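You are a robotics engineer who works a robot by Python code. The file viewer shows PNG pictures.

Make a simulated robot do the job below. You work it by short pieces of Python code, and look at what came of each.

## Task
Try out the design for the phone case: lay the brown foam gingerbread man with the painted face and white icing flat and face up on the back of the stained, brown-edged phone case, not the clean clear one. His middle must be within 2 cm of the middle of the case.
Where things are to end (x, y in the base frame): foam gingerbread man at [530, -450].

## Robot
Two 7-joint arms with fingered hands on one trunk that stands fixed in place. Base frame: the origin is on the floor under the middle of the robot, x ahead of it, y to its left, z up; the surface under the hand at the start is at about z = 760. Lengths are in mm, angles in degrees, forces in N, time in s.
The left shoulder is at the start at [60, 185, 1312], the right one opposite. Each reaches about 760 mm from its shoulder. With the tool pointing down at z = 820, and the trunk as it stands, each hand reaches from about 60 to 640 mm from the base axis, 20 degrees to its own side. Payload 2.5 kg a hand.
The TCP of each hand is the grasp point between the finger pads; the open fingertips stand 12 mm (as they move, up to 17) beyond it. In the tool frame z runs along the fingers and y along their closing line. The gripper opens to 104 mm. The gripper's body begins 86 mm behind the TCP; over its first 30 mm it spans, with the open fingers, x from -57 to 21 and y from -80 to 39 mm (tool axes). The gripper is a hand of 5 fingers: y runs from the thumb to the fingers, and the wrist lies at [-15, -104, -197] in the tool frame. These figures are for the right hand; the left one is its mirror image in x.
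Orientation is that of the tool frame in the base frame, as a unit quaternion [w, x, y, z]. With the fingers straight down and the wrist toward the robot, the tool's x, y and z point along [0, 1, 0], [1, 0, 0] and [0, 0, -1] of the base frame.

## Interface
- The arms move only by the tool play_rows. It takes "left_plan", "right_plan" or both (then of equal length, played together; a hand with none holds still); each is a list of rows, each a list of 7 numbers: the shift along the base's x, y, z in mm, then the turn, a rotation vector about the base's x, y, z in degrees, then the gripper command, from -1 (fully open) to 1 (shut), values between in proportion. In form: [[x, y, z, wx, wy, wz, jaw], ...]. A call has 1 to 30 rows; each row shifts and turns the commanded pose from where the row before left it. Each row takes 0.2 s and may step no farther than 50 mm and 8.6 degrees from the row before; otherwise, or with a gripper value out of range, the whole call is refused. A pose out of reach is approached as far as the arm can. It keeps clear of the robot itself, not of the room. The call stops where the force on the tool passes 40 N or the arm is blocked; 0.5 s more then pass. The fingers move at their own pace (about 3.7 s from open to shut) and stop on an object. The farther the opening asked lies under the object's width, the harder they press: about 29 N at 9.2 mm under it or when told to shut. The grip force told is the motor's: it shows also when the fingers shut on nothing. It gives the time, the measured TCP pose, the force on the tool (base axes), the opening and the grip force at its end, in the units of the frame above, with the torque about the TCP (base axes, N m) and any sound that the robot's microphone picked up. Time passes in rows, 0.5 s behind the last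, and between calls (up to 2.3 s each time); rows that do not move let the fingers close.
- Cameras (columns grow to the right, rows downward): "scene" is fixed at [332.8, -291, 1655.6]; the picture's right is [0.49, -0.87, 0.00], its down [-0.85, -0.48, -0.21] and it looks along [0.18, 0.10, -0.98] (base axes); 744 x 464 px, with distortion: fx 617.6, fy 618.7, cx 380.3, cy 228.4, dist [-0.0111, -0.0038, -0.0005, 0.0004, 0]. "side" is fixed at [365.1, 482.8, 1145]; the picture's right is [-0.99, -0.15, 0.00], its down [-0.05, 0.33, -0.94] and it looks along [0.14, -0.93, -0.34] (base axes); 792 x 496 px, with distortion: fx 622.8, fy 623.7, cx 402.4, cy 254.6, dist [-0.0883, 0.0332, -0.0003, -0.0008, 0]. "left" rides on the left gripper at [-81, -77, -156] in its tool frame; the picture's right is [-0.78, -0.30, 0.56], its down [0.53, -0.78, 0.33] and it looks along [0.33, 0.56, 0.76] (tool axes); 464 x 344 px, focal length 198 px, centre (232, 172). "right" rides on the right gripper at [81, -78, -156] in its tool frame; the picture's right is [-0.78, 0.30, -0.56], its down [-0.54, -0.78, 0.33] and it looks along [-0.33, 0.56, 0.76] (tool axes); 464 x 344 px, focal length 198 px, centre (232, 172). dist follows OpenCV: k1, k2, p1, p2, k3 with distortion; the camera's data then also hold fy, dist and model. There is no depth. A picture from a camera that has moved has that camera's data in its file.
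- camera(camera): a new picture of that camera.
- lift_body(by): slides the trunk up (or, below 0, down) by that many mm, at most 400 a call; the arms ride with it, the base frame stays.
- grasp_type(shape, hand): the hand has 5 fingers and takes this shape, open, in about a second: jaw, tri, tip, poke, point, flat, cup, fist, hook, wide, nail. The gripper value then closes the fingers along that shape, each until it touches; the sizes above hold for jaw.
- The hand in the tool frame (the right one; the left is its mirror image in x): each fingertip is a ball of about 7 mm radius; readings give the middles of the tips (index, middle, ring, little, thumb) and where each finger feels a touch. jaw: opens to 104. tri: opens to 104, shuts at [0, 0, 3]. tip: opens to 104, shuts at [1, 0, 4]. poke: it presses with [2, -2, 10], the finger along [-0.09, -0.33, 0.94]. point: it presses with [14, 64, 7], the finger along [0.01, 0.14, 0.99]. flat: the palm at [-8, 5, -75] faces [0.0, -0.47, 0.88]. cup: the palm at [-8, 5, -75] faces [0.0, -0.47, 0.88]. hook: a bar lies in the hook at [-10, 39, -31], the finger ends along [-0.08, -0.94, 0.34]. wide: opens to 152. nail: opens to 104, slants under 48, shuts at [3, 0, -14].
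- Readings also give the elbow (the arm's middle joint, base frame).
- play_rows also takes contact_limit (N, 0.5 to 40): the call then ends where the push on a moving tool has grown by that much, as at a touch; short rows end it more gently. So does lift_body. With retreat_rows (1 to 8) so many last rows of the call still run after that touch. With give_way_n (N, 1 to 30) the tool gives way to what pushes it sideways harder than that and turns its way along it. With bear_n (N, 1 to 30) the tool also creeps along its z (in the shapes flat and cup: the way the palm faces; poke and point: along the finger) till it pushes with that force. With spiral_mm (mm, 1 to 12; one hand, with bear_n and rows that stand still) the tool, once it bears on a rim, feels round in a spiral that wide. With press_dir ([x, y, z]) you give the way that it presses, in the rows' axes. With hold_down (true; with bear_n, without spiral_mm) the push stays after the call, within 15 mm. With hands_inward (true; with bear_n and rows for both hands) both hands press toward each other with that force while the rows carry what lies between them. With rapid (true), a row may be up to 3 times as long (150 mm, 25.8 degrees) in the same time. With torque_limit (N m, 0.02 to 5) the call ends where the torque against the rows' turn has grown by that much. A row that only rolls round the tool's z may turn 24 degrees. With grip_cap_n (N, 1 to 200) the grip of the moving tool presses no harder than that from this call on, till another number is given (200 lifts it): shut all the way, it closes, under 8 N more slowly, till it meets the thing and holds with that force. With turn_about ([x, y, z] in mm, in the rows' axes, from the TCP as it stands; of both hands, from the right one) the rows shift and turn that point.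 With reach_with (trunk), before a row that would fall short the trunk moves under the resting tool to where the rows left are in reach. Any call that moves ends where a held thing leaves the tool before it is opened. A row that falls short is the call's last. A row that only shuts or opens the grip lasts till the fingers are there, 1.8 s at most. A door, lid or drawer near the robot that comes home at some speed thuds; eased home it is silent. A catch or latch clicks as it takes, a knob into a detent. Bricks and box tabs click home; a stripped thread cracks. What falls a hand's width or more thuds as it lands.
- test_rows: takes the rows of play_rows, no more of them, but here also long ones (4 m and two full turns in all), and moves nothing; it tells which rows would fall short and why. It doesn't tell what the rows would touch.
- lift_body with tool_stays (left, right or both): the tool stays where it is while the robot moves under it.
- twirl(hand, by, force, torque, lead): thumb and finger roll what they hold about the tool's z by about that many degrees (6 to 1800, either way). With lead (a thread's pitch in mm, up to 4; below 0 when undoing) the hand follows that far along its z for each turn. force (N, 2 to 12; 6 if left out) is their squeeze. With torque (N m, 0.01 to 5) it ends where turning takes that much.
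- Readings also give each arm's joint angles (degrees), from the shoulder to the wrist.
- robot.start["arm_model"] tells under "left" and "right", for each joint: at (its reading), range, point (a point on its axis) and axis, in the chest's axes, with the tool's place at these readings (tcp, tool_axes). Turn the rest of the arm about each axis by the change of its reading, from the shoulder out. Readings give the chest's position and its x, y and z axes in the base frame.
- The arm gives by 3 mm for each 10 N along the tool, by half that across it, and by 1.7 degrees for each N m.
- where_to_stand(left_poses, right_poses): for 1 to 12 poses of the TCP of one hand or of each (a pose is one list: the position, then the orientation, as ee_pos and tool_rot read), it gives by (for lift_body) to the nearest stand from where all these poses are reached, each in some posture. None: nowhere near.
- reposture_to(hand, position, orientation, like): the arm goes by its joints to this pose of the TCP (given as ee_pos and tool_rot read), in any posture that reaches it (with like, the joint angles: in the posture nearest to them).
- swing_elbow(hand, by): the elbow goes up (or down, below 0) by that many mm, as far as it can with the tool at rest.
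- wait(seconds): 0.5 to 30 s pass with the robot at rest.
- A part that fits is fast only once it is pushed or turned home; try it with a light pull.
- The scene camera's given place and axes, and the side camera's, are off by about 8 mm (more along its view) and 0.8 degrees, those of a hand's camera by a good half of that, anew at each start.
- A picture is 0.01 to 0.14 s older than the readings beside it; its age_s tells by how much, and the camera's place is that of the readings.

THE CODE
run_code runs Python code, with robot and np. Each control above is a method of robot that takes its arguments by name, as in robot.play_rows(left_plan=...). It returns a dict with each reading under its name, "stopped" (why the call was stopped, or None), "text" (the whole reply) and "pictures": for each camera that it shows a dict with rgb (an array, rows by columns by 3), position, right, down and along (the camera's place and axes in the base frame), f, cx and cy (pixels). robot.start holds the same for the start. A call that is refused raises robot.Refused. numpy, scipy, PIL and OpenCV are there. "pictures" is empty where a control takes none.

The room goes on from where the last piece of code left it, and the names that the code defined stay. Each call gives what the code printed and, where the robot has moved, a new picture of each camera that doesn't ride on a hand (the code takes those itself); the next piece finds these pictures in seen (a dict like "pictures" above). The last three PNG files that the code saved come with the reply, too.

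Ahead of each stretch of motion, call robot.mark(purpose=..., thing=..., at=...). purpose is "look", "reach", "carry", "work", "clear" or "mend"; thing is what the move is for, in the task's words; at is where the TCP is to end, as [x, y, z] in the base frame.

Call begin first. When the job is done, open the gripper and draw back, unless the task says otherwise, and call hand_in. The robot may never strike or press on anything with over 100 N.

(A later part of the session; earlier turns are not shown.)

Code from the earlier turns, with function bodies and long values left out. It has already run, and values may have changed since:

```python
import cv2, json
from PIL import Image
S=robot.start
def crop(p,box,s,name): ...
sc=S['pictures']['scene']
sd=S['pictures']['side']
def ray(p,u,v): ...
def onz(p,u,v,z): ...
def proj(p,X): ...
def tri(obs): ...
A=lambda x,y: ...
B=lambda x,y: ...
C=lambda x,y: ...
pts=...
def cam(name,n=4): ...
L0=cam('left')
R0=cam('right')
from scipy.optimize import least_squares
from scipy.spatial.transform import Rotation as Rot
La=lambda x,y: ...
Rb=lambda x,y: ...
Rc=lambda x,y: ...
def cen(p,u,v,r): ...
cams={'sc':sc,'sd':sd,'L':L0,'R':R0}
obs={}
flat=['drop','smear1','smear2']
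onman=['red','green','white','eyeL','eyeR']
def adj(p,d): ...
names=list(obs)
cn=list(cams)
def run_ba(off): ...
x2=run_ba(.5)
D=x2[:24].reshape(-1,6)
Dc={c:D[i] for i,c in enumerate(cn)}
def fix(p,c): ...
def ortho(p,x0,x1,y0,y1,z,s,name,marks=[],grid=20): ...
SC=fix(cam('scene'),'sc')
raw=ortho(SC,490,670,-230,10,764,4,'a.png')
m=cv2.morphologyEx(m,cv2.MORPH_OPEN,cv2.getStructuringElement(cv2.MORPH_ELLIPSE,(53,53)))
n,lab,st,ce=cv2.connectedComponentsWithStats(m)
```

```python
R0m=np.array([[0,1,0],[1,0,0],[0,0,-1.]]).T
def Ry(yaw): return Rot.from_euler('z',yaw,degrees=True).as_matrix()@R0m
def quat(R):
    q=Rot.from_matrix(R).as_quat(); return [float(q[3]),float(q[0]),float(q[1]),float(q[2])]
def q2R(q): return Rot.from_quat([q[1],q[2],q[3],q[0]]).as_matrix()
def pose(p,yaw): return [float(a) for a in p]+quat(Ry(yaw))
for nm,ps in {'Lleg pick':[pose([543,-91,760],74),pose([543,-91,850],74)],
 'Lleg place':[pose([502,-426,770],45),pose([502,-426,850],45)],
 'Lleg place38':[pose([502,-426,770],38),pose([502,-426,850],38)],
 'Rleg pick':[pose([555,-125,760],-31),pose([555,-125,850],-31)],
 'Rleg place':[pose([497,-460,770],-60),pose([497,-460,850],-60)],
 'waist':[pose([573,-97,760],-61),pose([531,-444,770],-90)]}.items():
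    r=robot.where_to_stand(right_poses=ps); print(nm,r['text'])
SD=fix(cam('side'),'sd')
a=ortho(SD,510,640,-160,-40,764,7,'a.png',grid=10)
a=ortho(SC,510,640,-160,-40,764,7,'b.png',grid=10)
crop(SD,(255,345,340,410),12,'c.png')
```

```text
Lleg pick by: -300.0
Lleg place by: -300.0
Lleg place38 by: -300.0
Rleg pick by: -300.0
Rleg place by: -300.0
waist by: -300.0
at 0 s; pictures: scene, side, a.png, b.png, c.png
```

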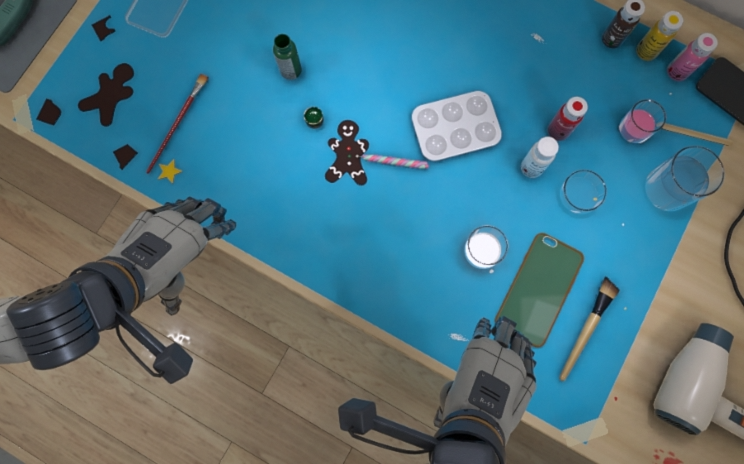

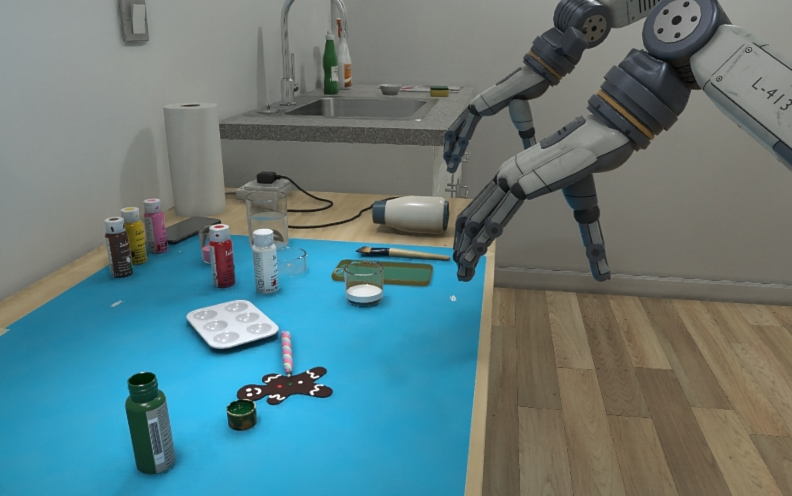

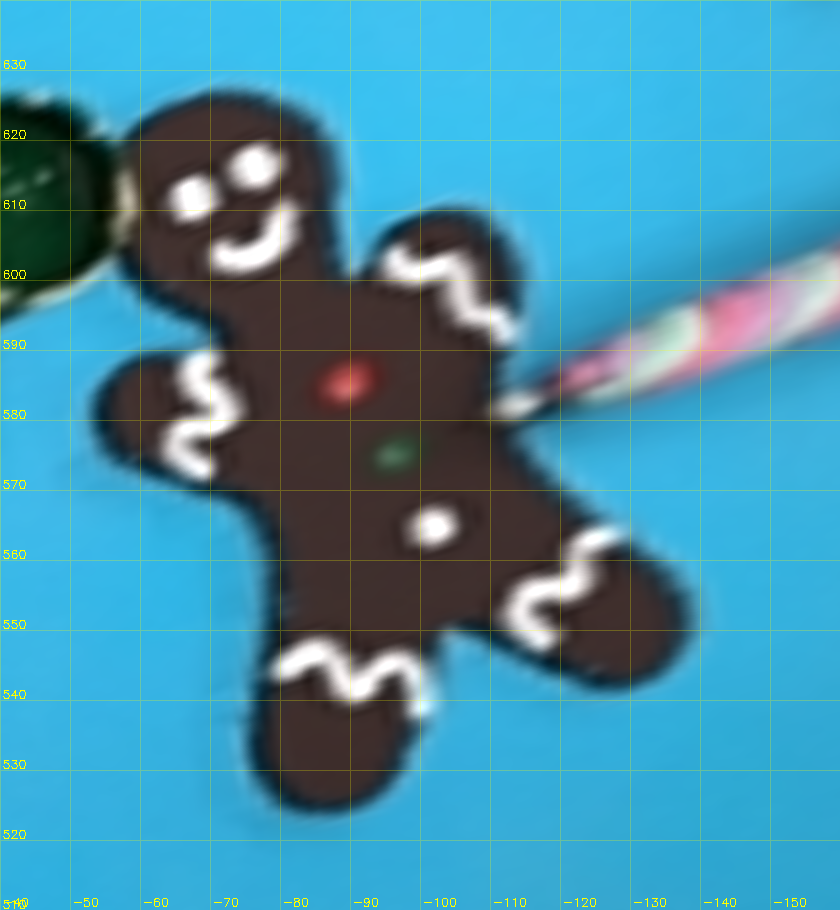

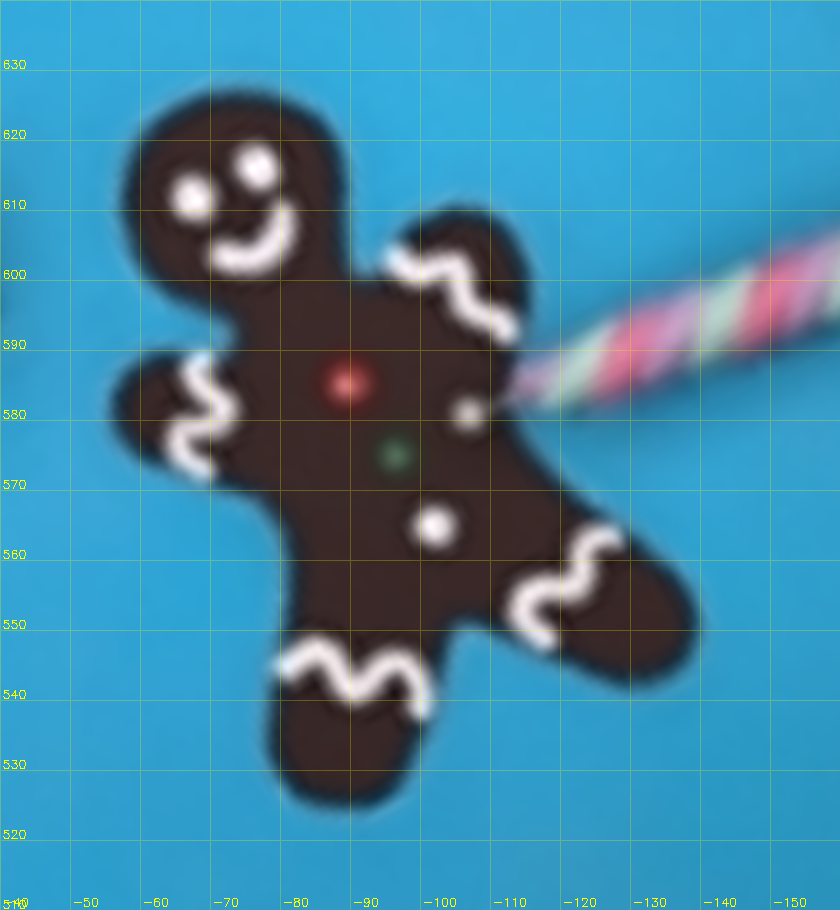

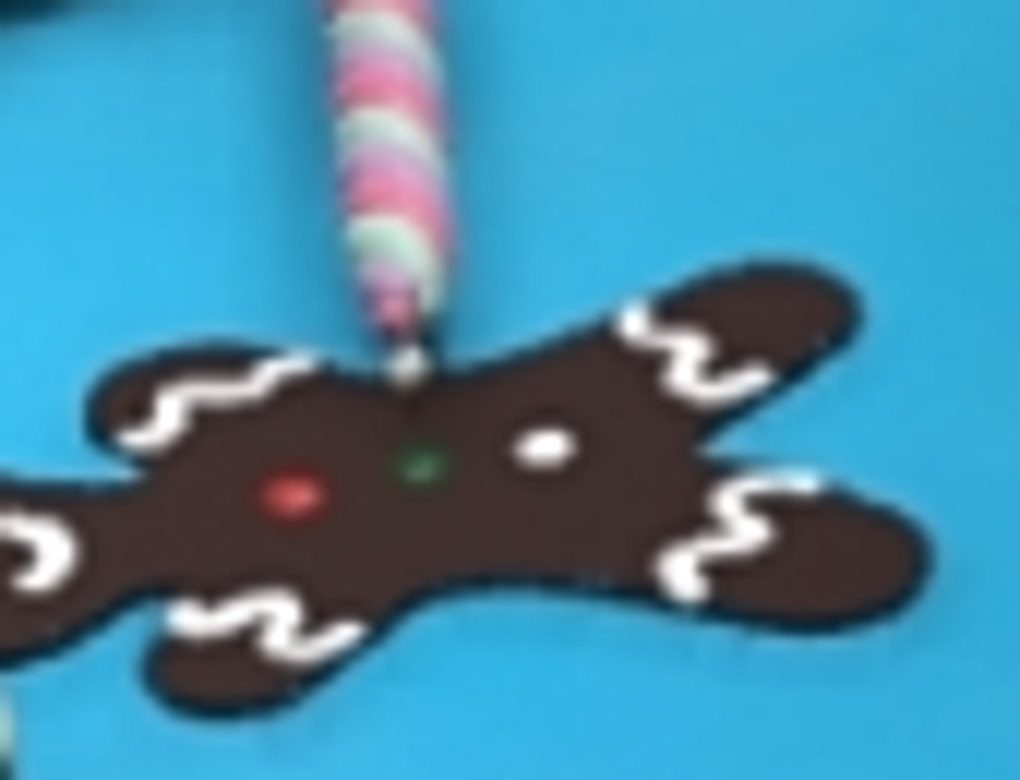

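```python
AM=S['arm_model']
def fk(side,q):
    m=AM[side];R=np.eye(3);t=np.zeros(3);P=[]
    for i in range(7):
        p=np.array(m['point'][i]);a=np.array(m['axis'][i]);a=a/np.linalg.norm(a)
        P.append(R@p+t)
        Ri=Rot.from_rotvec(a*np.radians(q[i]-m['at'][i])).as_matrix()
        t=R@(p-Ri@p)+t;R=R@Ri
    return R@np.array(m['tcp'])+t,R@np.array(m['tool_axes']).T,np.array(P)
def ik(side,p,R,dz,q0=None):
    m=AM[side];rg=np.array(m['range']);q0=np.array(m['at'] if q0 is None else q0);c=np.array([0,0,1311.8+dz])
    def f(q):
        t,Rq,_=fk(side,q);return np.r_[t+c-p,200*Rot.from_matrix(Rq@R.T).as_rotvec(),.02*(q-q0)]
    s=least_squares(f,np.clip(q0,rg[:,0]+2,rg[:,1]-2),bounds=(rg[:,0]+1,rg[:,1]-1))
    return s.x,round(float(np.linalg.norm(s.fun[:6])),1),fk(side,s.x)[2][3]+c
for dz in(-180,-220,-260,-300):
    print(dz)
    print(' left stay',*ik('left',np.array(S['left_ee_pos']),Ry(0),dz))
    q,e,el=ik('right',np.array(S['right_ee_pos']),Ry(0),dz);print(' right stay',q,e,el)
    for nm,p,y in [('pick',[540,-90,755],78),('place',[500,-423,765],49),('place',[503,-420,765],42)]:
        q,e,el=ik('right',np.array(p),Ry(y),dz,q);print(' ',nm,q,e,el)
```

```text
-180
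 left stay [   6.2  -22.   -51.7  133.1  -43.3 -114.    19.1] 25.6 [ 98.7  69.3 890.1]
 right stay [-43.4  70.9  59.3 122.2  75.4 -73.6  16.1] 0.0 [  18.  -445.8 1072.6]
  pick [-65.  146.   25.6  96.2  12.9  13.6  69.4] 113.2 [ 274.8 -328.8 1212.1]
  place [-65.  130.9   0.   70.9  31.1  33.8  59.3] 58.1 [ 228.5 -389.2 1188.4]
  place [-65.  131.2  -0.   72.3  35.3  30.   61.6] 52.9 [ 229.5 -388.2 1188.8]
-220
 left stay [   8.1  -22.   -53.5  136.9  -44.4 -114.    18.1] 49.6 [106.1  68.9 851.6]
 right stay [-37.5  74.   62.  120.7  79.6 -81.1  16.5] 0.0 [  32.5 -449.4 1040.5]
  pick [-65.  146.   31.7  94.1 163.  -16.5 -79.5] 88.7 [ 275.3 -327.3 1173.5]
  place [-65.  118.6  22.9  69.6 163.  -36.3 -86.8] 46.5 [ 191.2 -418.2 1132.7]
  place [-65.  118.9  22.5  70.9 163.  -32.  -80.4] 40.5 [ 192.  -417.7 1133. ]
-260
 left stay [  10.9  -22.   -54.6  139.8  -44.7 -114.    17.6] 73.7 [117.7  68.7 814.2]
 right stay [-31.   78.2  63.1 117.7  83.7 -87.4  17.1] 0.0 [  48.4 -452.9 1014.9]
  pick [-65.  146.   34.9  90.  163.  -22.7 -78.4] 66.0 [ 275.6 -326.5 1134.3]
  place [-65.  119.3  26.5  63.3 163.  -45.5 -85.9] 28.6 [ 194.3 -416.1 1094.7]
  place [-65.  119.3  26.2  64.6 163.  -41.4 -79.8] 21.9 [ 194.4 -416.  1094.7]
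-300
 left stay [  15.   -22.   -54.7  141.8  -43.8 -114.    17.6] 97.7 [134.3  68.7 778.9]
 right stay [-24.4  83.5  62.7 113.5  87.6 -92.3  17.7] 0.0 [  63.  -455.2  996.1]
  pick [-65.  146.   38.8  85.3 162.4 -30.2 -76.6] 47.5 [ 275.8 -325.6 1095.2]
  place [-65.  120.7  29.9  56.2 163.  -55.1 -84.7] 13.9 [ 200.1 -412.  1058. ]
  place [-65.  120.7  29.6  57.3 163.  -51.2 -78.7] 6.5 [ 200.  -412.1 1057.9]
at 0 s; pictures: none, as the robot has not moved
```

```python
rng=np.random.default_rng(0)
for dz in(-100,-150,-200,-250,-300):
    print(dz)
    for seed in ([3,1,-56,115,-27,-93,50],[0,40,-60,120,-60,-90,20],[20,70,-60,120,-80,-90,20]):
        print(' left stay',*ik('left',np.array(S['left_ee_pos']),Ry(0),dz,seed))
    for nm,p,y in [('pick',[540,-90,755],78),('place',[500,-423,765],49),('place',[503,-420,765],42),('Rpick',[555,-125,755],-31),('Rplace',[497,-460,765],-60)]:
        q,e,el=ik('right',np.array(p),Ry(y),dz,[50,30,50,50,50,-50,20]);print(' ',nm,q,e,el)
p0=np.array(S['right_ee_pos'])
print(robot.test_rows(right_plan=[list(np.array([540,-90,850])-p0)+[0,0,78,-1],[0,0,-90,0,0,0,-1]])['text'])
print(robot.test_rows(left_plan=[[0,0,50,0,0,0,-1]]*6)['text'])
```

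```text
-100
 left stay [  10.7   -9.1  -54.3  126.2  -29.  -114.    37.3] 0.0 [120.3 126.1 954.5]
 left stay [   2.7  -15.1  -50.6  126.2  -37.1 -108.5   28.2] 0.0 [ 84.9  99.7 956.1]
 left stay [   7.   -11.8  -52.5  126.2  -32.9 -111.6   33. ] 0.0 [103.9 114.3 954.2]
  pick [ 56.9  -0.2  15.4   8.8  26.7 -63.8 -98.4] 5.8 [ 296.7 -189.5 1080.6]
  place [  51.7   33.2   26.5    8.7   36.5  -67.6 -104.3] 21.0 [ 244.5 -340.4 1089.1]
  place [ 51.4  32.8  27.5   8.7  36.6 -64.6 -98.8] 13.4 [ 244.6 -338.9 1087.3]
  Rpick [ 29.   -7.9 -10.7  56.6 -30.2 -61.5  52.5] 0.0 [ 206.5 -144.   987.9]
  Rplace [ 27.5  17.9  16.1  55.8 -17.3 -58.8  44.6] 0.0 [ 194.7 -273.2  994.2]
-150
 left stay [   5.3  -22.   -50.3  129.7  -42.3 -114.    20.3] 7.7 [ 95.4  69.6 919.5]
 left stay [   5.3  -22.   -50.3  129.7  -42.3 -114.    20.3] 7.7 [ 95.4  69.6 919.5]
 left stay [   5.3  -22.   -50.3  129.7  -42.3 -114.    20.3] 7.7 [ 95.4  69.6 919.5]
  pick [ 48.9   1.6  -1.4  35.   39.1 -78.3 -84.4] 0.0 [ 276.6 -192.1  999.6]
  place [  57.4   35.3   24.7    8.8   34.1  -74.7 -100.6] 6.8 [ 251.4 -347.8 1061.1]
  place [ 51.8  33.7  22.1  18.1  39.4 -74.8 -91.4] 0.1 [ 244.6 -341.  1039.9]
  Rpick [ 28.7  -6.6 -12.9  68.4 -26.3 -72.1  48. ] 0.0 [ 205.8 -149.3  936.5]
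  Rplace [ 26.7  19.1  15.7  67.2 -14.3 -69.5  41.1] 0.0 [ 191.  -278.5  944.2]
-200
 left stay [   7.   -22.   -52.6  135.1  -43.9 -114.    18.5] 37.5 [101.9  69.1 870.8]
 left stay [   7.   -22.   -52.6  135.1  -43.9 -114.    18.5] 37.5 [101.9  69.1 870.8]
 left stay [   7.   -22.   -52.6  135.1  -43.9 -114.    18.5] 37.5 [101.9  69.1 870.8]
  pick [ 47.7   4.9  -8.1  48.7  45.  -85.9 -74.5] 0.0 [ 272.5 -205.1  945.4]
  place [ 52.7  35.7  17.1  26.6  43.  -86.3 -90.3] 0.1 [ 243.3 -347.2  996.2]
  place [ 44.7  35.2  15.4  38.9  48.3 -84.7 -78.8] 0.0 [ 226.7 -345.   970.8]
  Rpick [ 31.   -4.8 -15.6  76.8 -22.7 -82.1  45.6] 0.0 [ 214.9 -157.1  891.6]
  Rplace [ 28.   21.8  14.1  75.2 -11.2 -79.2  39.3] 0.0 [ 193.9 -289.6  901.1]
-250
 left stay [  10.1  -22.   -54.4  139.1  -44.7 -114.    17.6] 67.6 [114.4  68.8 823.4]
 left stay [  10.1  -22.   -54.4  139.1  -44.7 -114.    17.6] 67.6 [114.4  68.8 823.4]
 left stay [  10.1  -22.   -54.4  139.1  -44.7 -114.    17.6] 67.6 [114.4  68.8 823.4]
  pick [ 49.8   7.1 -11.1  56.6  48.6 -91.9 -67.2] 0.0 [ 277.6 -214.7  903.5]
  place [ 51.   37.8  13.   38.9  48.6 -93.9 -81.4] 0.0 [ 236.  -353.8  944.4]
  place [ 45.1  37.8  12.6  47.8  51.5 -91.1 -71.3] 0.0 [ 223.1 -353.9  927.1]
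  Rpick [ 35.2  -2.9 -17.9  82.6 -19.2 -91.4  44.3] 0.0 [ 230.8 -165.2  852.7]
  Rplace [ 31.   25.3  11.7  80.6  -8.2 -88.   38.3] 0.0 [ 201.6 -303.8  864.1]
-300
 left stay [  15.   -22.   -54.7  141.8  -43.8 -114.    17.6] 97.7 [134.3  68.7 778.9]
 left stay [  15.   -22.   -54.7  141.8  -43.8 -114.    17.6] 97.7 [134.3  68.7 778.9]
 left stay [  15.   -22.   -54.7  141.8  -43.8 -114.    17.6] 97.7 [134.3  68.7 778.9]
  pick [ 53.7   8.4 -12.3  61.1  51.1 -97.5 -61.4] 0.0 [ 287.2 -220.1  868.9]
  place [ 54.1  39.8  10.5  44.5  50.8 -99.8 -75.5] 0.0 [ 237.6 -360.5  907.3]
  place [ 48.8  40.1  10.5  52.4  53.  -96.8 -65.8] 0.0 [ 226.6 -361.6  892.1]
  Rpick [  40.9   -1.3  -19.8   86.1  -15.6 -100.    43.4] 0.0 [ 250.9 -172.3  820.3]
  Rplace [ 35.7  29.    9.   83.7  -5.2 -95.9  37.5] 0.0 [ 213.1 -318.6  832.9]
right hand would fall short: row 1, 2 (row 1: the arm is stretched; short by 12.0 mm and 3.0 degrees; the last pose is in reach with the trunk moved by -250.0 mm; with reach_with the robot looks for a place from which the rows are in reach)
right fingertips at the last pose, as now bent (base frame): [[546.0, -32.0, 757.0], [563.0, -34.0, 756.0], [580.0, -38.0, 761.0], [594.0, -43.0, 780.0], [528.0, -147.0, 758.0]]
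every row is in reach
left fingertips at the last pose, as now bent (base frame): [[380.0, -51.0, 1239.0], [381.0, -34.0, 1238.0], [382.0, -17.0, 1242.0], [379.0, -2.0, 1261.0], [263.0, -45.0, 1240.0]]
at 0 s; pictures: scene, side
```

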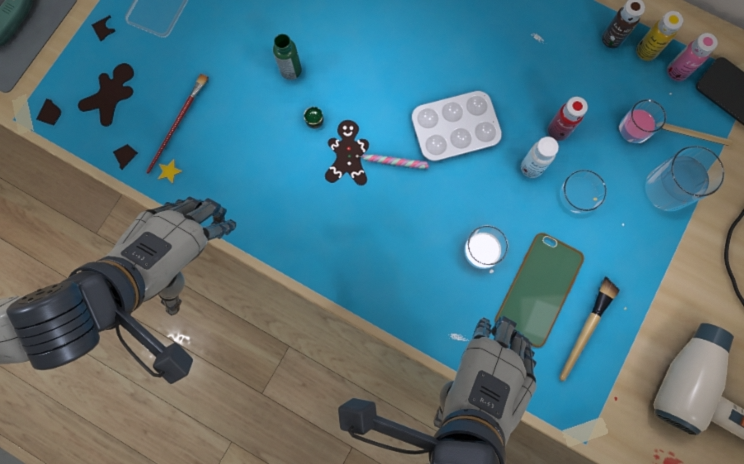

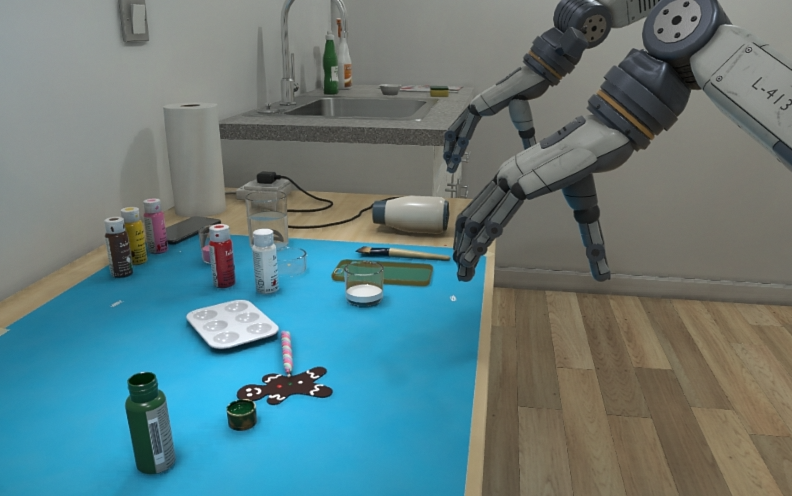

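```python
robot.mark(purpose="reach",thing="foam gingerbread man",at=[540,-90,765])
r=robot.grasp_type(shape='nail',hand='right');print(r['text']);last=r
R1=cam('right',2);crop(R1,(140,100,340,320),4,'a.png')
s=cam('side',2);crop(s,(420,20,600,200),5,'b.png')
p0=np.array(r['right_ee_pos'])
print(robot.test_rows(right_plan=[list(np.array([540,-90,1015])-p0)+[0,0,78,0.3]],left_plan=[[0,100,110,0,0,0,-1]])['text'])
```

```text
clock: 0.9
left_ee_pos: [321.5, -44.7, 942.6]
left_tool_rot: [0.0, 0.707, 0.707, 0.0]
left_force: [0.6, -0.3, 0.3]
left_ft_torque: [-0.02, 0.0, 0.0]
left_opening: 103.3
left_grip_force: 0.1
left_shape: jaw
left_fingertips: [[-6.2, 57.9, 3.5], [11.2, 58.6, 3.9], [28.3, 59.4, -0.5], [42.9, 56.6, -19.6], [0.0, -59.2, 1.9]]
left_joint angles: [3.3, 1.3, -56.1, 115.3, -26.8, -93.5, 49.6]
left_elbow: [86.0, 176.4, 1043.6]
right_ee_pos: [364.1, -380.5, 959.4]
right_tool_rot: [0.0, 0.707, 0.707, 0.0]
right_force: [0.4, 0.6, -0.7]
right_ft_torque: [0.03, -0.02, 0.01]
right_opening: 103.3
right_grip_force: 0.0
right_shape: nail
right_fingertips: [[1.1, 58.5, 2.6], [-9.6, -3.3, -42.0], [-24.9, -8.7, -51.1], [-36.7, -7.8, -54.7], [0.4, -58.8, 1.9]]
right_joint angles: [-53.9, 77.6, 25.0, 112.3, 50.1, -32.3, 32.4]
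right_elbow: [32.5, -450.1, 1267.9]
trunk travel left (down, up): [-707.0, 233.0]
chest position: [-0.3, -0.4, 1311.8]
chest axes: [[1.0, 0.0, 0.0], [0.0, 1.0, 0.0], [0.0, 0.0, 1.0]]
every row is in reach
left fingertips at the last pose, as now bent (base frame): [[380.0, 49.0, 1049.0], [381.0, 66.0, 1048.0], [382.0, 83.0, 1052.0], [379.0, 98.0, 1071.0], [263.0, 55.0, 1050.0]]
right fingertips at the last pose, as now bent (base frame): [[551.0, -33.0, 1012.0], [548.0, -94.0, 1057.0], [563.0, -103.0, 1066.0], [575.0, -106.0, 1070.0], [528.0, -147.0, 1013.0]]
at 1 s; pictures: scene, side, a.png, b.png
```

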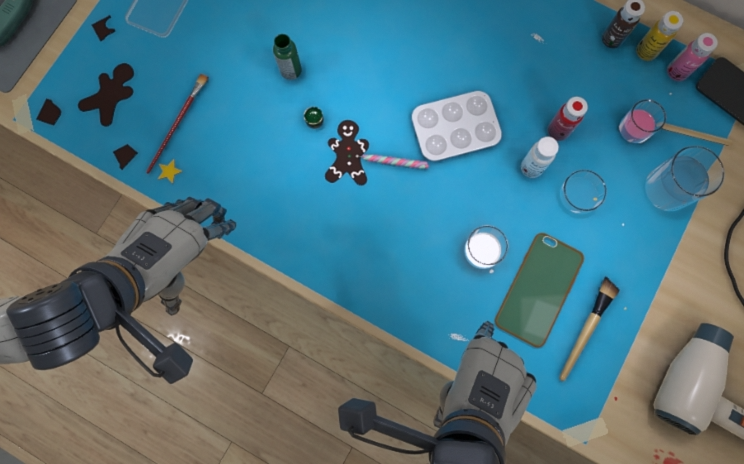

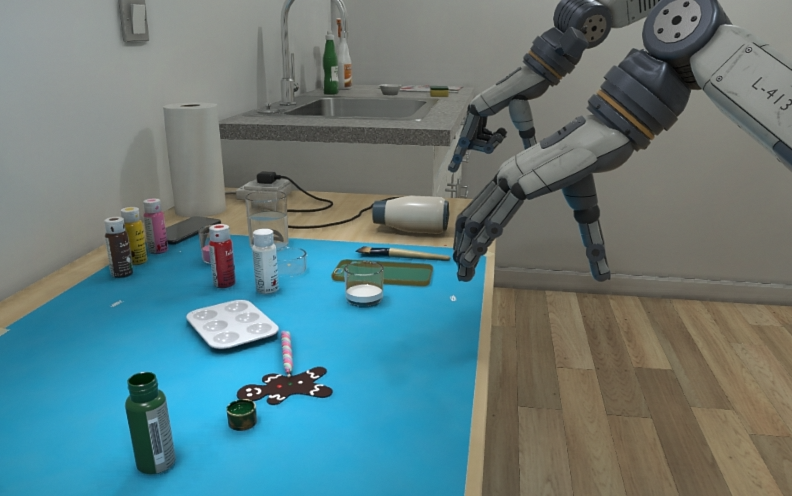

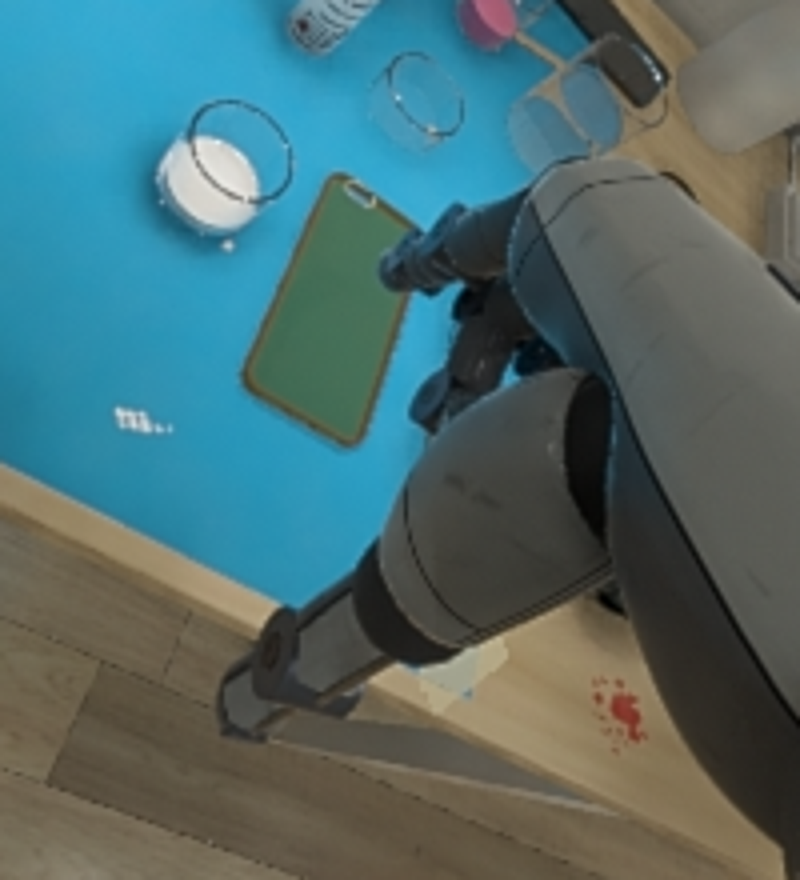

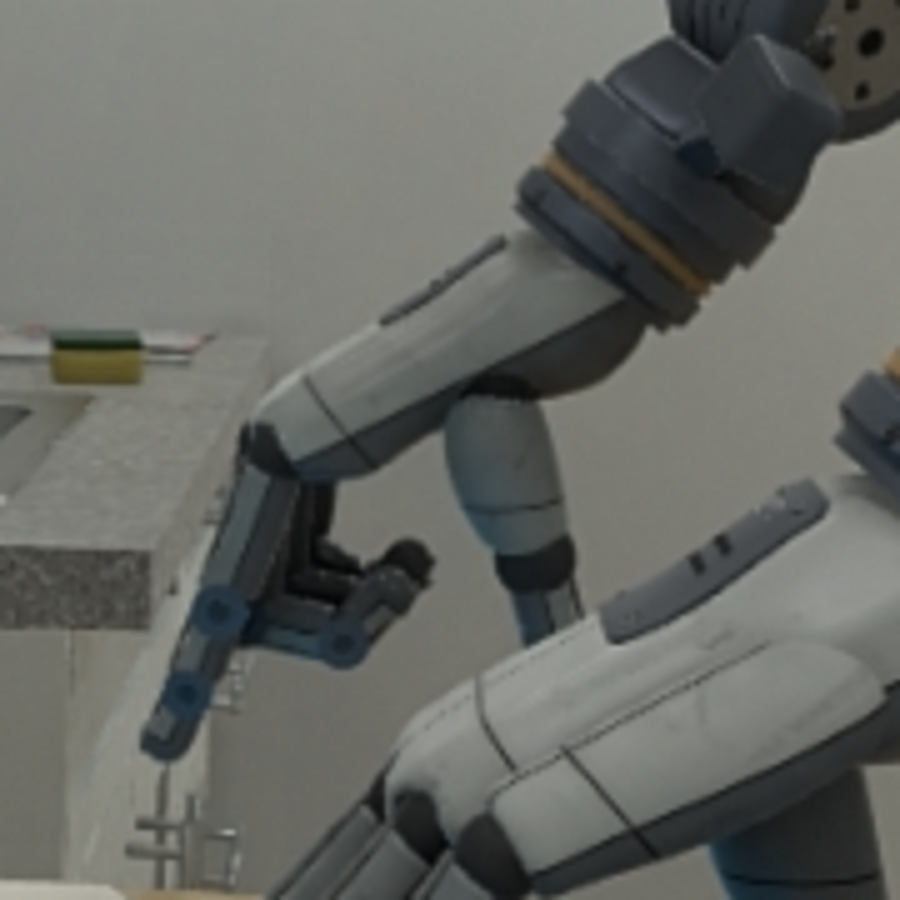

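```python
g=lambda w:1-2*w/104
def path(r,side,p,R,jaw,n,ease=True):
    p0=np.array(r[side+'_ee_pos']);Rr=q2R(r[side+'_tool_rot'])
    d=np.array(p,float)-p0;w=np.zeros(3) if R is None else np.degrees(Rot.from_matrix(R@Rr.T).as_rotvec())
    t=np.linspace(0,1,n+1);s=(.5*t+.5*(3*t*t-2*t**3)) if ease else t
    return [[float(a) for a in np.r_[d*k,w*k,jaw]] for k in np.diff(s)]
def show(r):
    print('stopped',r['stopped'])
    for l in r['text'].split('\n'):
        if not l.startswith('left_') or l.startswith(('left_ee','left_elb')): print(l)
SC1=fix(cam('scene'),'sc')
robot.mark(purpose="reach",thing="foam gingerbread man",at=[540,-90,765])
r=robot.play_rows(right_plan=path(last,'right',[540,-90,1010],Ry(78),g(33),13),left_plan=path(last,'left',[321.5,55,1050],None,-1,13));last=r;show(r)
R2=cam('right',3);crop(R2,(0,0,464,344),2,'a.png')
```

```text
stopped None
clock: 4.5
left_ee_pos: [320.7, 54.0, 1048.8]
left_elbow: [106.4, 191.1, 1046.8]
right_ee_pos: [540.1, -89.9, 1009.1]
right_tool_rot: [-0.003, 0.105, 0.995, -0.001]
right_force: [0.3, 0.0, -0.5]
right_ft_torque: [-0.01, -0.03, 0.04]
right_opening: 32.5
right_grip_force: 0.0
right_shape: nail
right_fingertips: [[2.3, 23.9, -14.2], [-9.4, -4.6, -47.0], [-25.3, -6.8, -55.7], [-37.4, -8.0, -62.8], [1.4, -24.0, -15.1]]
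right_joint angles: [57.4, 20.6, -42.3, 56.3, 77.2, -78.4, -59.5]
right_elbow: [285.2, -269.5, 1182.7]
left joints allow a turn about the tool's z of: [0.0, 0.0]
right joints allow a turn about the tool's z of: [170.0, -20.0]
trunk travel left (down, up): [-707.0, 233.0]
chest position: [-0.3, -0.3, 1311.7]
chest axes: [[1.0, 0.0, 0.0], [0.0, 1.0, -0.0001], [0.0, 0.0001, 1.0]]
at 4 s; pictures: scene, side, a.png
```

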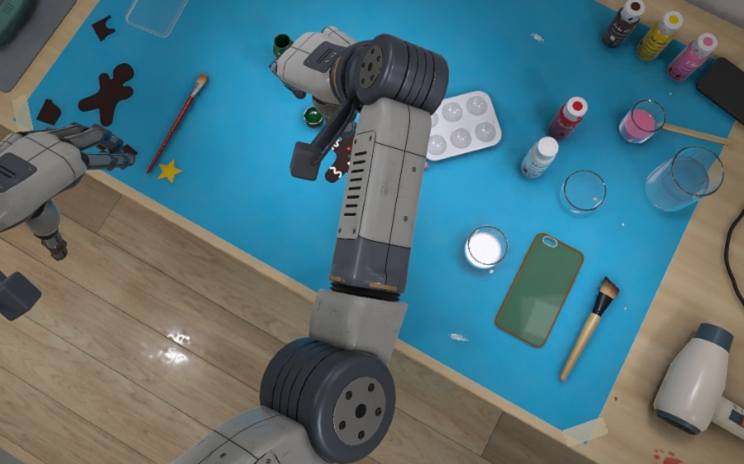

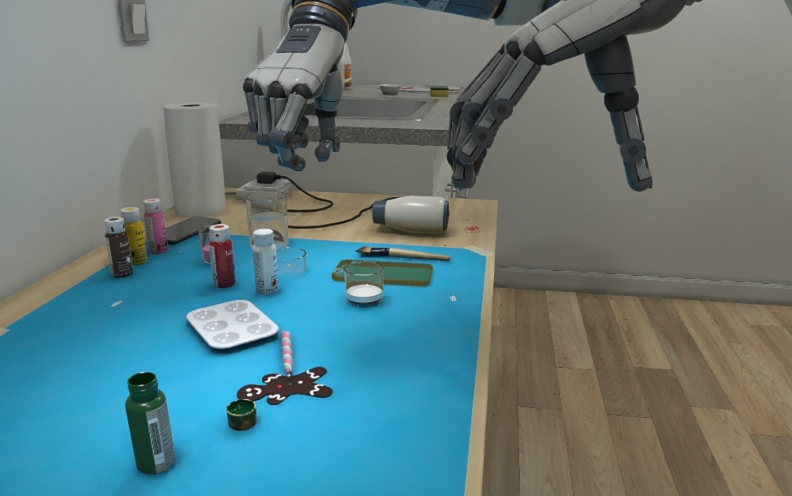

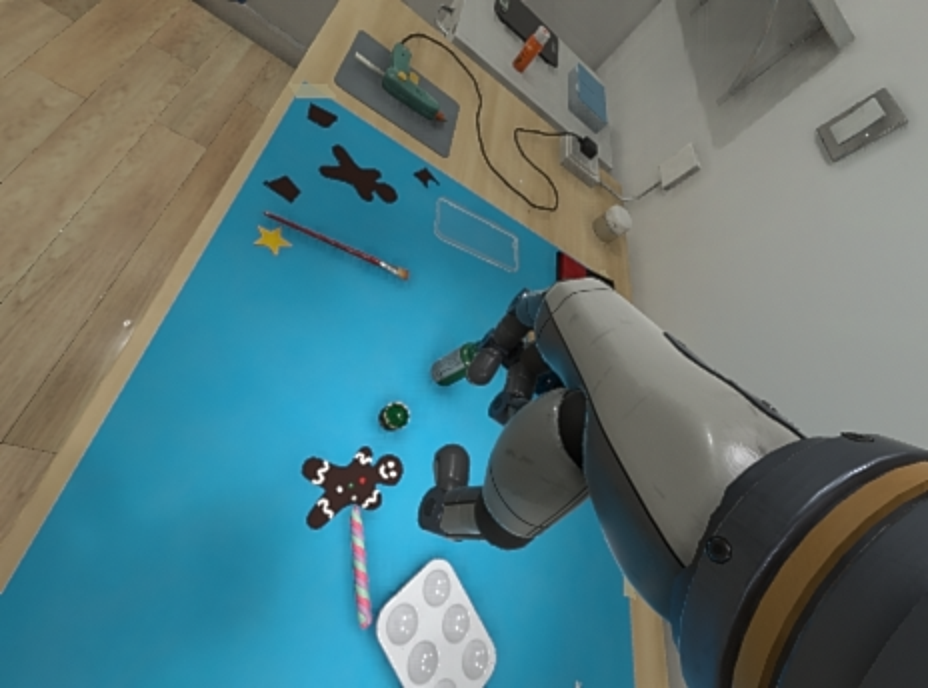

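```python
r2=last; SD2=cam('side',2); SC2=cam('scene',2); L2=cam('left',2)
r=robot.lift_body(by=-210);last=r;r3=r;show(r)
R3=cam('right',3);crop(R3,(130,140,310,330),5,'a.png')
SD3=cam('side',3);crop(SD3,(220,270,380,430),6,'b.png')
L3=cam('left',3);crop(L3,(0,0,464,344),2,'c.png')
```

```text
stopped None
clock: 7.6
left_ee_pos: [321.6, 53.7, 840.2]
left_elbow: [103.4, 193.0, 835.5]
right_ee_pos: [539.3, -88.9, 800.0]
right_tool_rot: [-0.002, 0.107, 0.994, 0.001]
right_force: [0.0, 0.8, -0.1]
right_ft_torque: [0.0, 0.0, 0.0]
right_opening: 32.5
right_grip_force: 0.0
right_shape: nail
right_fingertips: [[2.3, 23.9, -14.2], [-9.4, -4.6, -47.0], [-25.3, -6.8, -55.7], [-37.4, -8.0, -62.8], [1.4, -24.0, -15.1]]
right_joint angles: [57.3, 20.9, -42.4, 56.9, 77.3, -78.3, -59.2]
right_elbow: [284.4, -268.3, 977.9]
trunk travel left (down, up): [-497.0, 443.0]
chest position: [0.4, 0.2, 1103.3]
chest axes: [[1.0, 0.0, 0.0], [0.0, 1.0, 0.0], [0.0, 0.0, 1.0]]
at 8 s; pictures: scene, side, a.png, b.png, c.png
```

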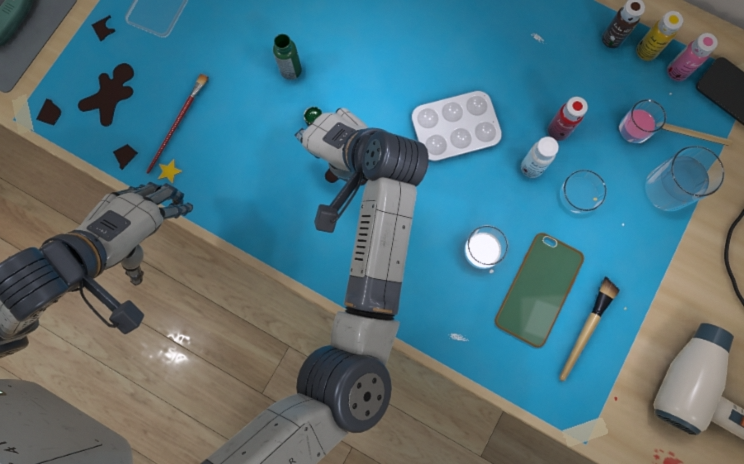

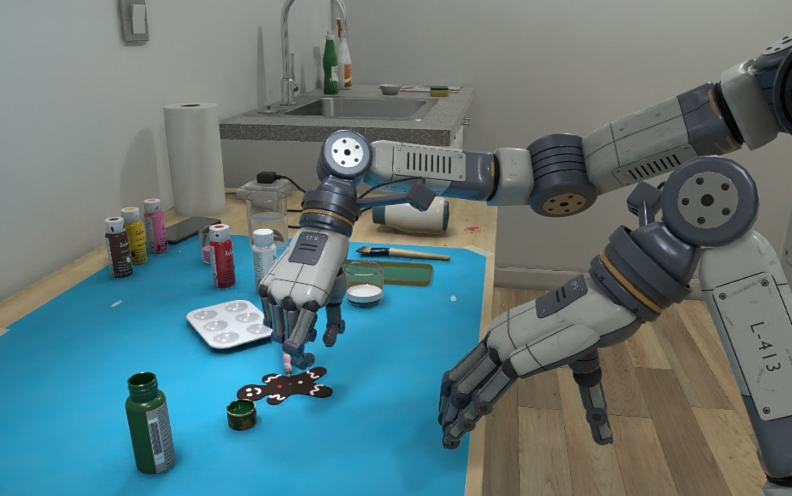

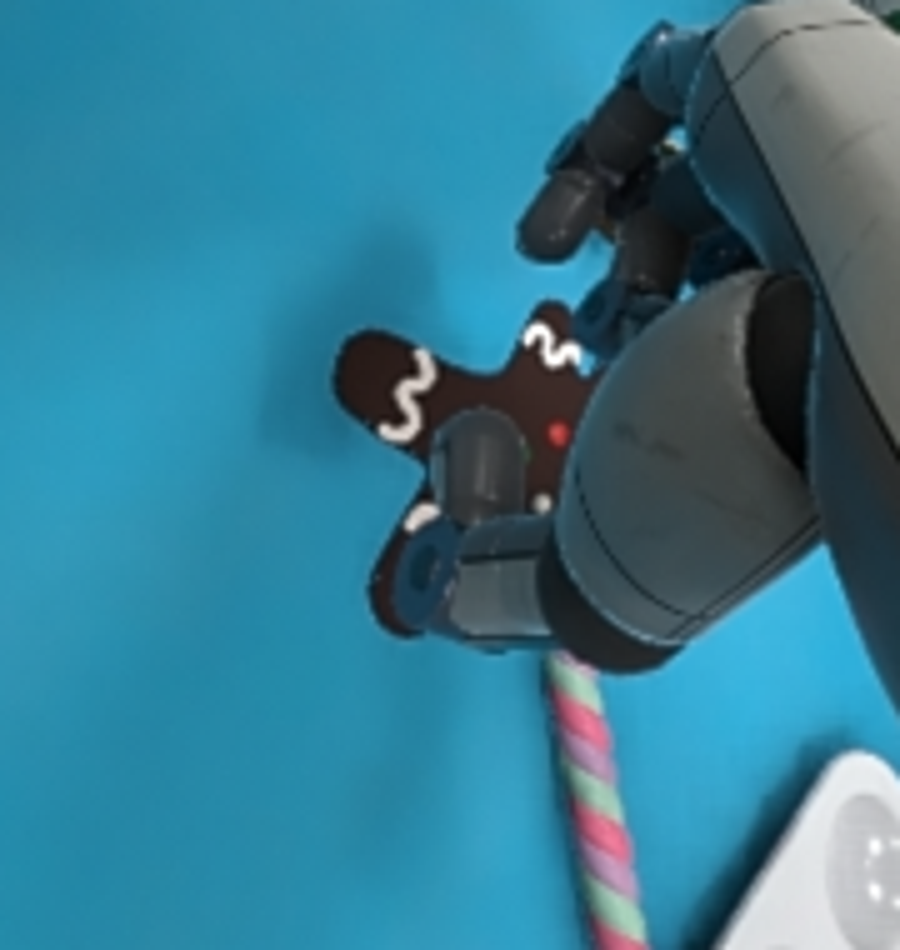

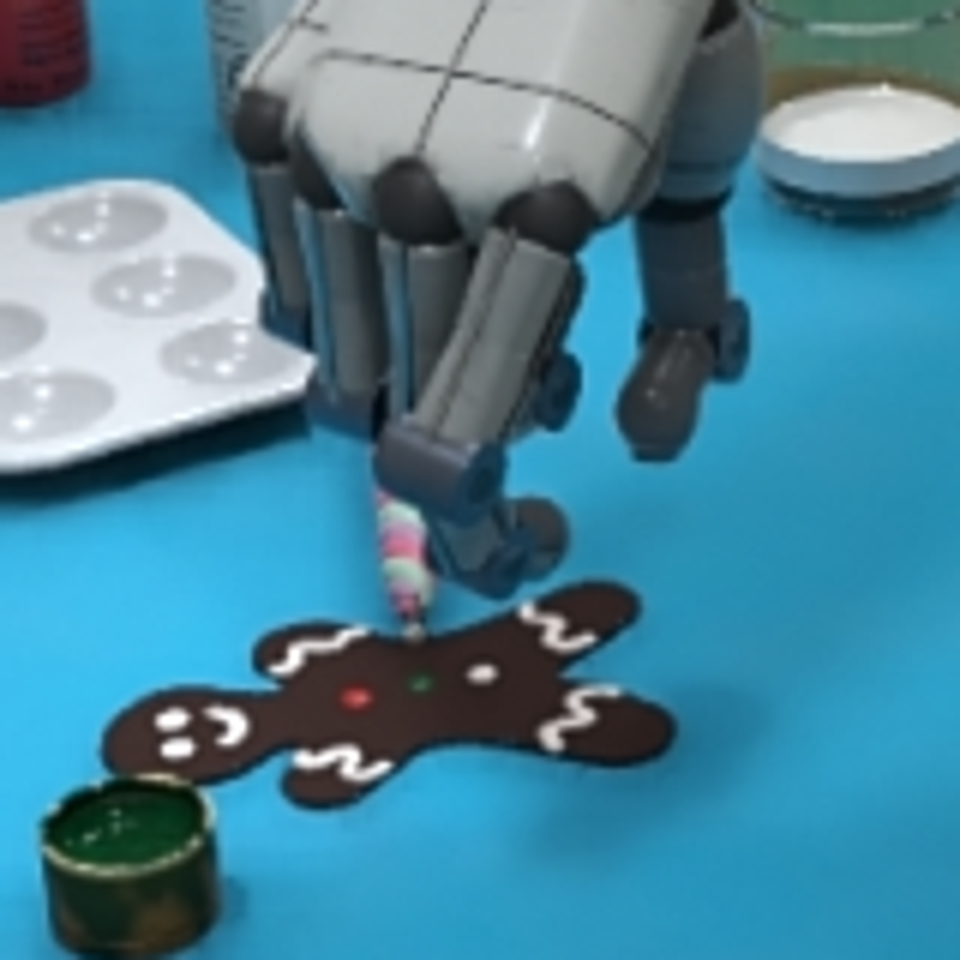

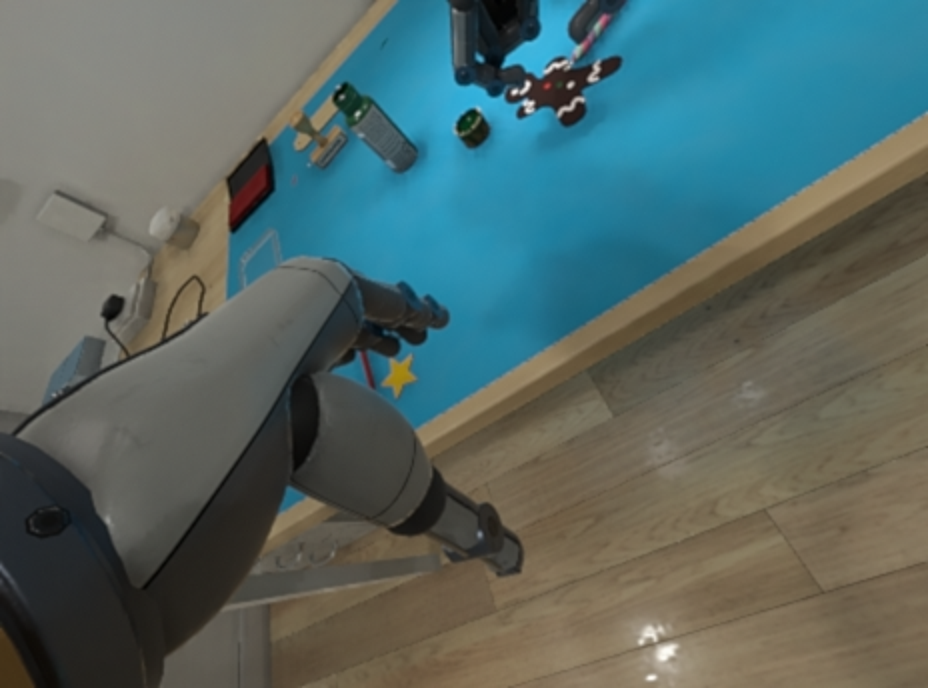

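```python
def tips(r):
    return np.array(r['right_ee_pos'])+np.array(r['right_fingertips'])@q2R(r['right_tool_rot']).T
P={n:x2[24+3*j:27+3*j] for j,n in enumerate(names)}
def cadj(p,d):   # offset in the camera's own axes
    q=dict(p);M=np.stack([p['right'],p['down'],p['along']],1)
    q['position']=np.array(p['position'])+M@d[:3];M2=M@Rot.from_rotvec(np.radians(d[3:6])).as_matrix()
    q['right'],q['down'],q['along']=M2.T; q['cx']=p['cx']-.5;q['cy']=p['cy']-.5
    return q
def own(p,d):
    M=np.stack([p['right'],p['down'],p['along']],1);return np.r_[M.T@d[:3],M.T@d[3:]]
Do={c:own(cams[c],Dc[c]) for c in cn}
views={'sc':(sc,'sc'),'sd':(sd,'sd'),'L':(L0,'L'),'R':(R0,'R'),'R2':(R2,'R'),'R3':(R3,'R'),'L2':(L2,'L'),'L3':(L3,'L')}
for v in['R2','R3','L2','L3']:
    p=cadj(views[v][0],Do[views[v][1]])
    for n in ['red','white','ball']:
        if v=='R3' and n=='white':continue
        uv=proj(p,P[n])[0]
        if v=='R3': st={'red':(130+558/5-.5,140+433/5-.5),'ball':(130+542/5-.5,140+503/5-.5)}[n]
        else: st=uv
        c=cen(p,*st,2);c=cen(p,*c,2);print(v,n,uv,np.array(c));obs[n][v]=c
def overlay(p,box,s,name,balls):
    im=np.array(Image.fromarray(p['rgb']).crop(box).resize(((box[2]-box[0])*s,(box[3]-box[1])*s),Image.BICUBIC))
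    for X,rad in balls:
        X=np.array(X,float);d=X-p['position'];d/=np.linalg.norm(d);a=np.cross(d,[0,0,1]);a/=np.linalg.norm(a);b=np.cross(d,a)
        t=np.linspace(0,2*np.pi,40)[:,None];uv=proj(p,X+rad*(np.cos(t)*a+np.sin(t)*b))
        cv2.polylines(im,[((uv+.5-box[:2])*s).astype('i4')],True,(255,255,0),1)
    Image.fromarray(im).save(name)
T=tips(r3);print(T)
overlay(cadj(R3,Do['R']),(185,165,275,265),10,'a.png',[(T[0],7),(T[4],8)])
overlay(cadj(SD3,Do['sd']),(280,315,350,385),12,'b.png',[(T[0],7),(T[4],8)])
overlay(cadj(L3,Do['L']),(235,0,325,70),10,'c.png',[(T[0],7),(T[4],8)])
```

```text
R2 red [183.1 240.5] [180.7 239.8]
R2 white [171.8 244.9] [169.4 244.2]
R2 ball [178.9 249.4] [176.6 248.5]
R3 red [244.7 226.4] [241.1 226.2]
R3 ball [241.4 240.7] [238.2 240.2]
L2 red [305.7 110.6] [304.8 110.8]
L2 white [314.6 112.4] [313.7 112.7]
L2 ball [313.1 106.3] [312.1 103.2]
L3 red [272.9  42.3] [273.1  42.5]
L3 white [284.5  41.8] [284.8  42. ]
L3 ball [282.7  33.4] [281.5  31.4]
[[ 542.2  -65.1  814.2]
 [ 547.7  -95.5  847. ]
 [ 562.8 -101.1  855.6]
 [ 574.4 -104.8  862.6]
 [ 532.9 -112.1  815.1]]
at 8 s; pictures: a.png, b.png, c.png
```

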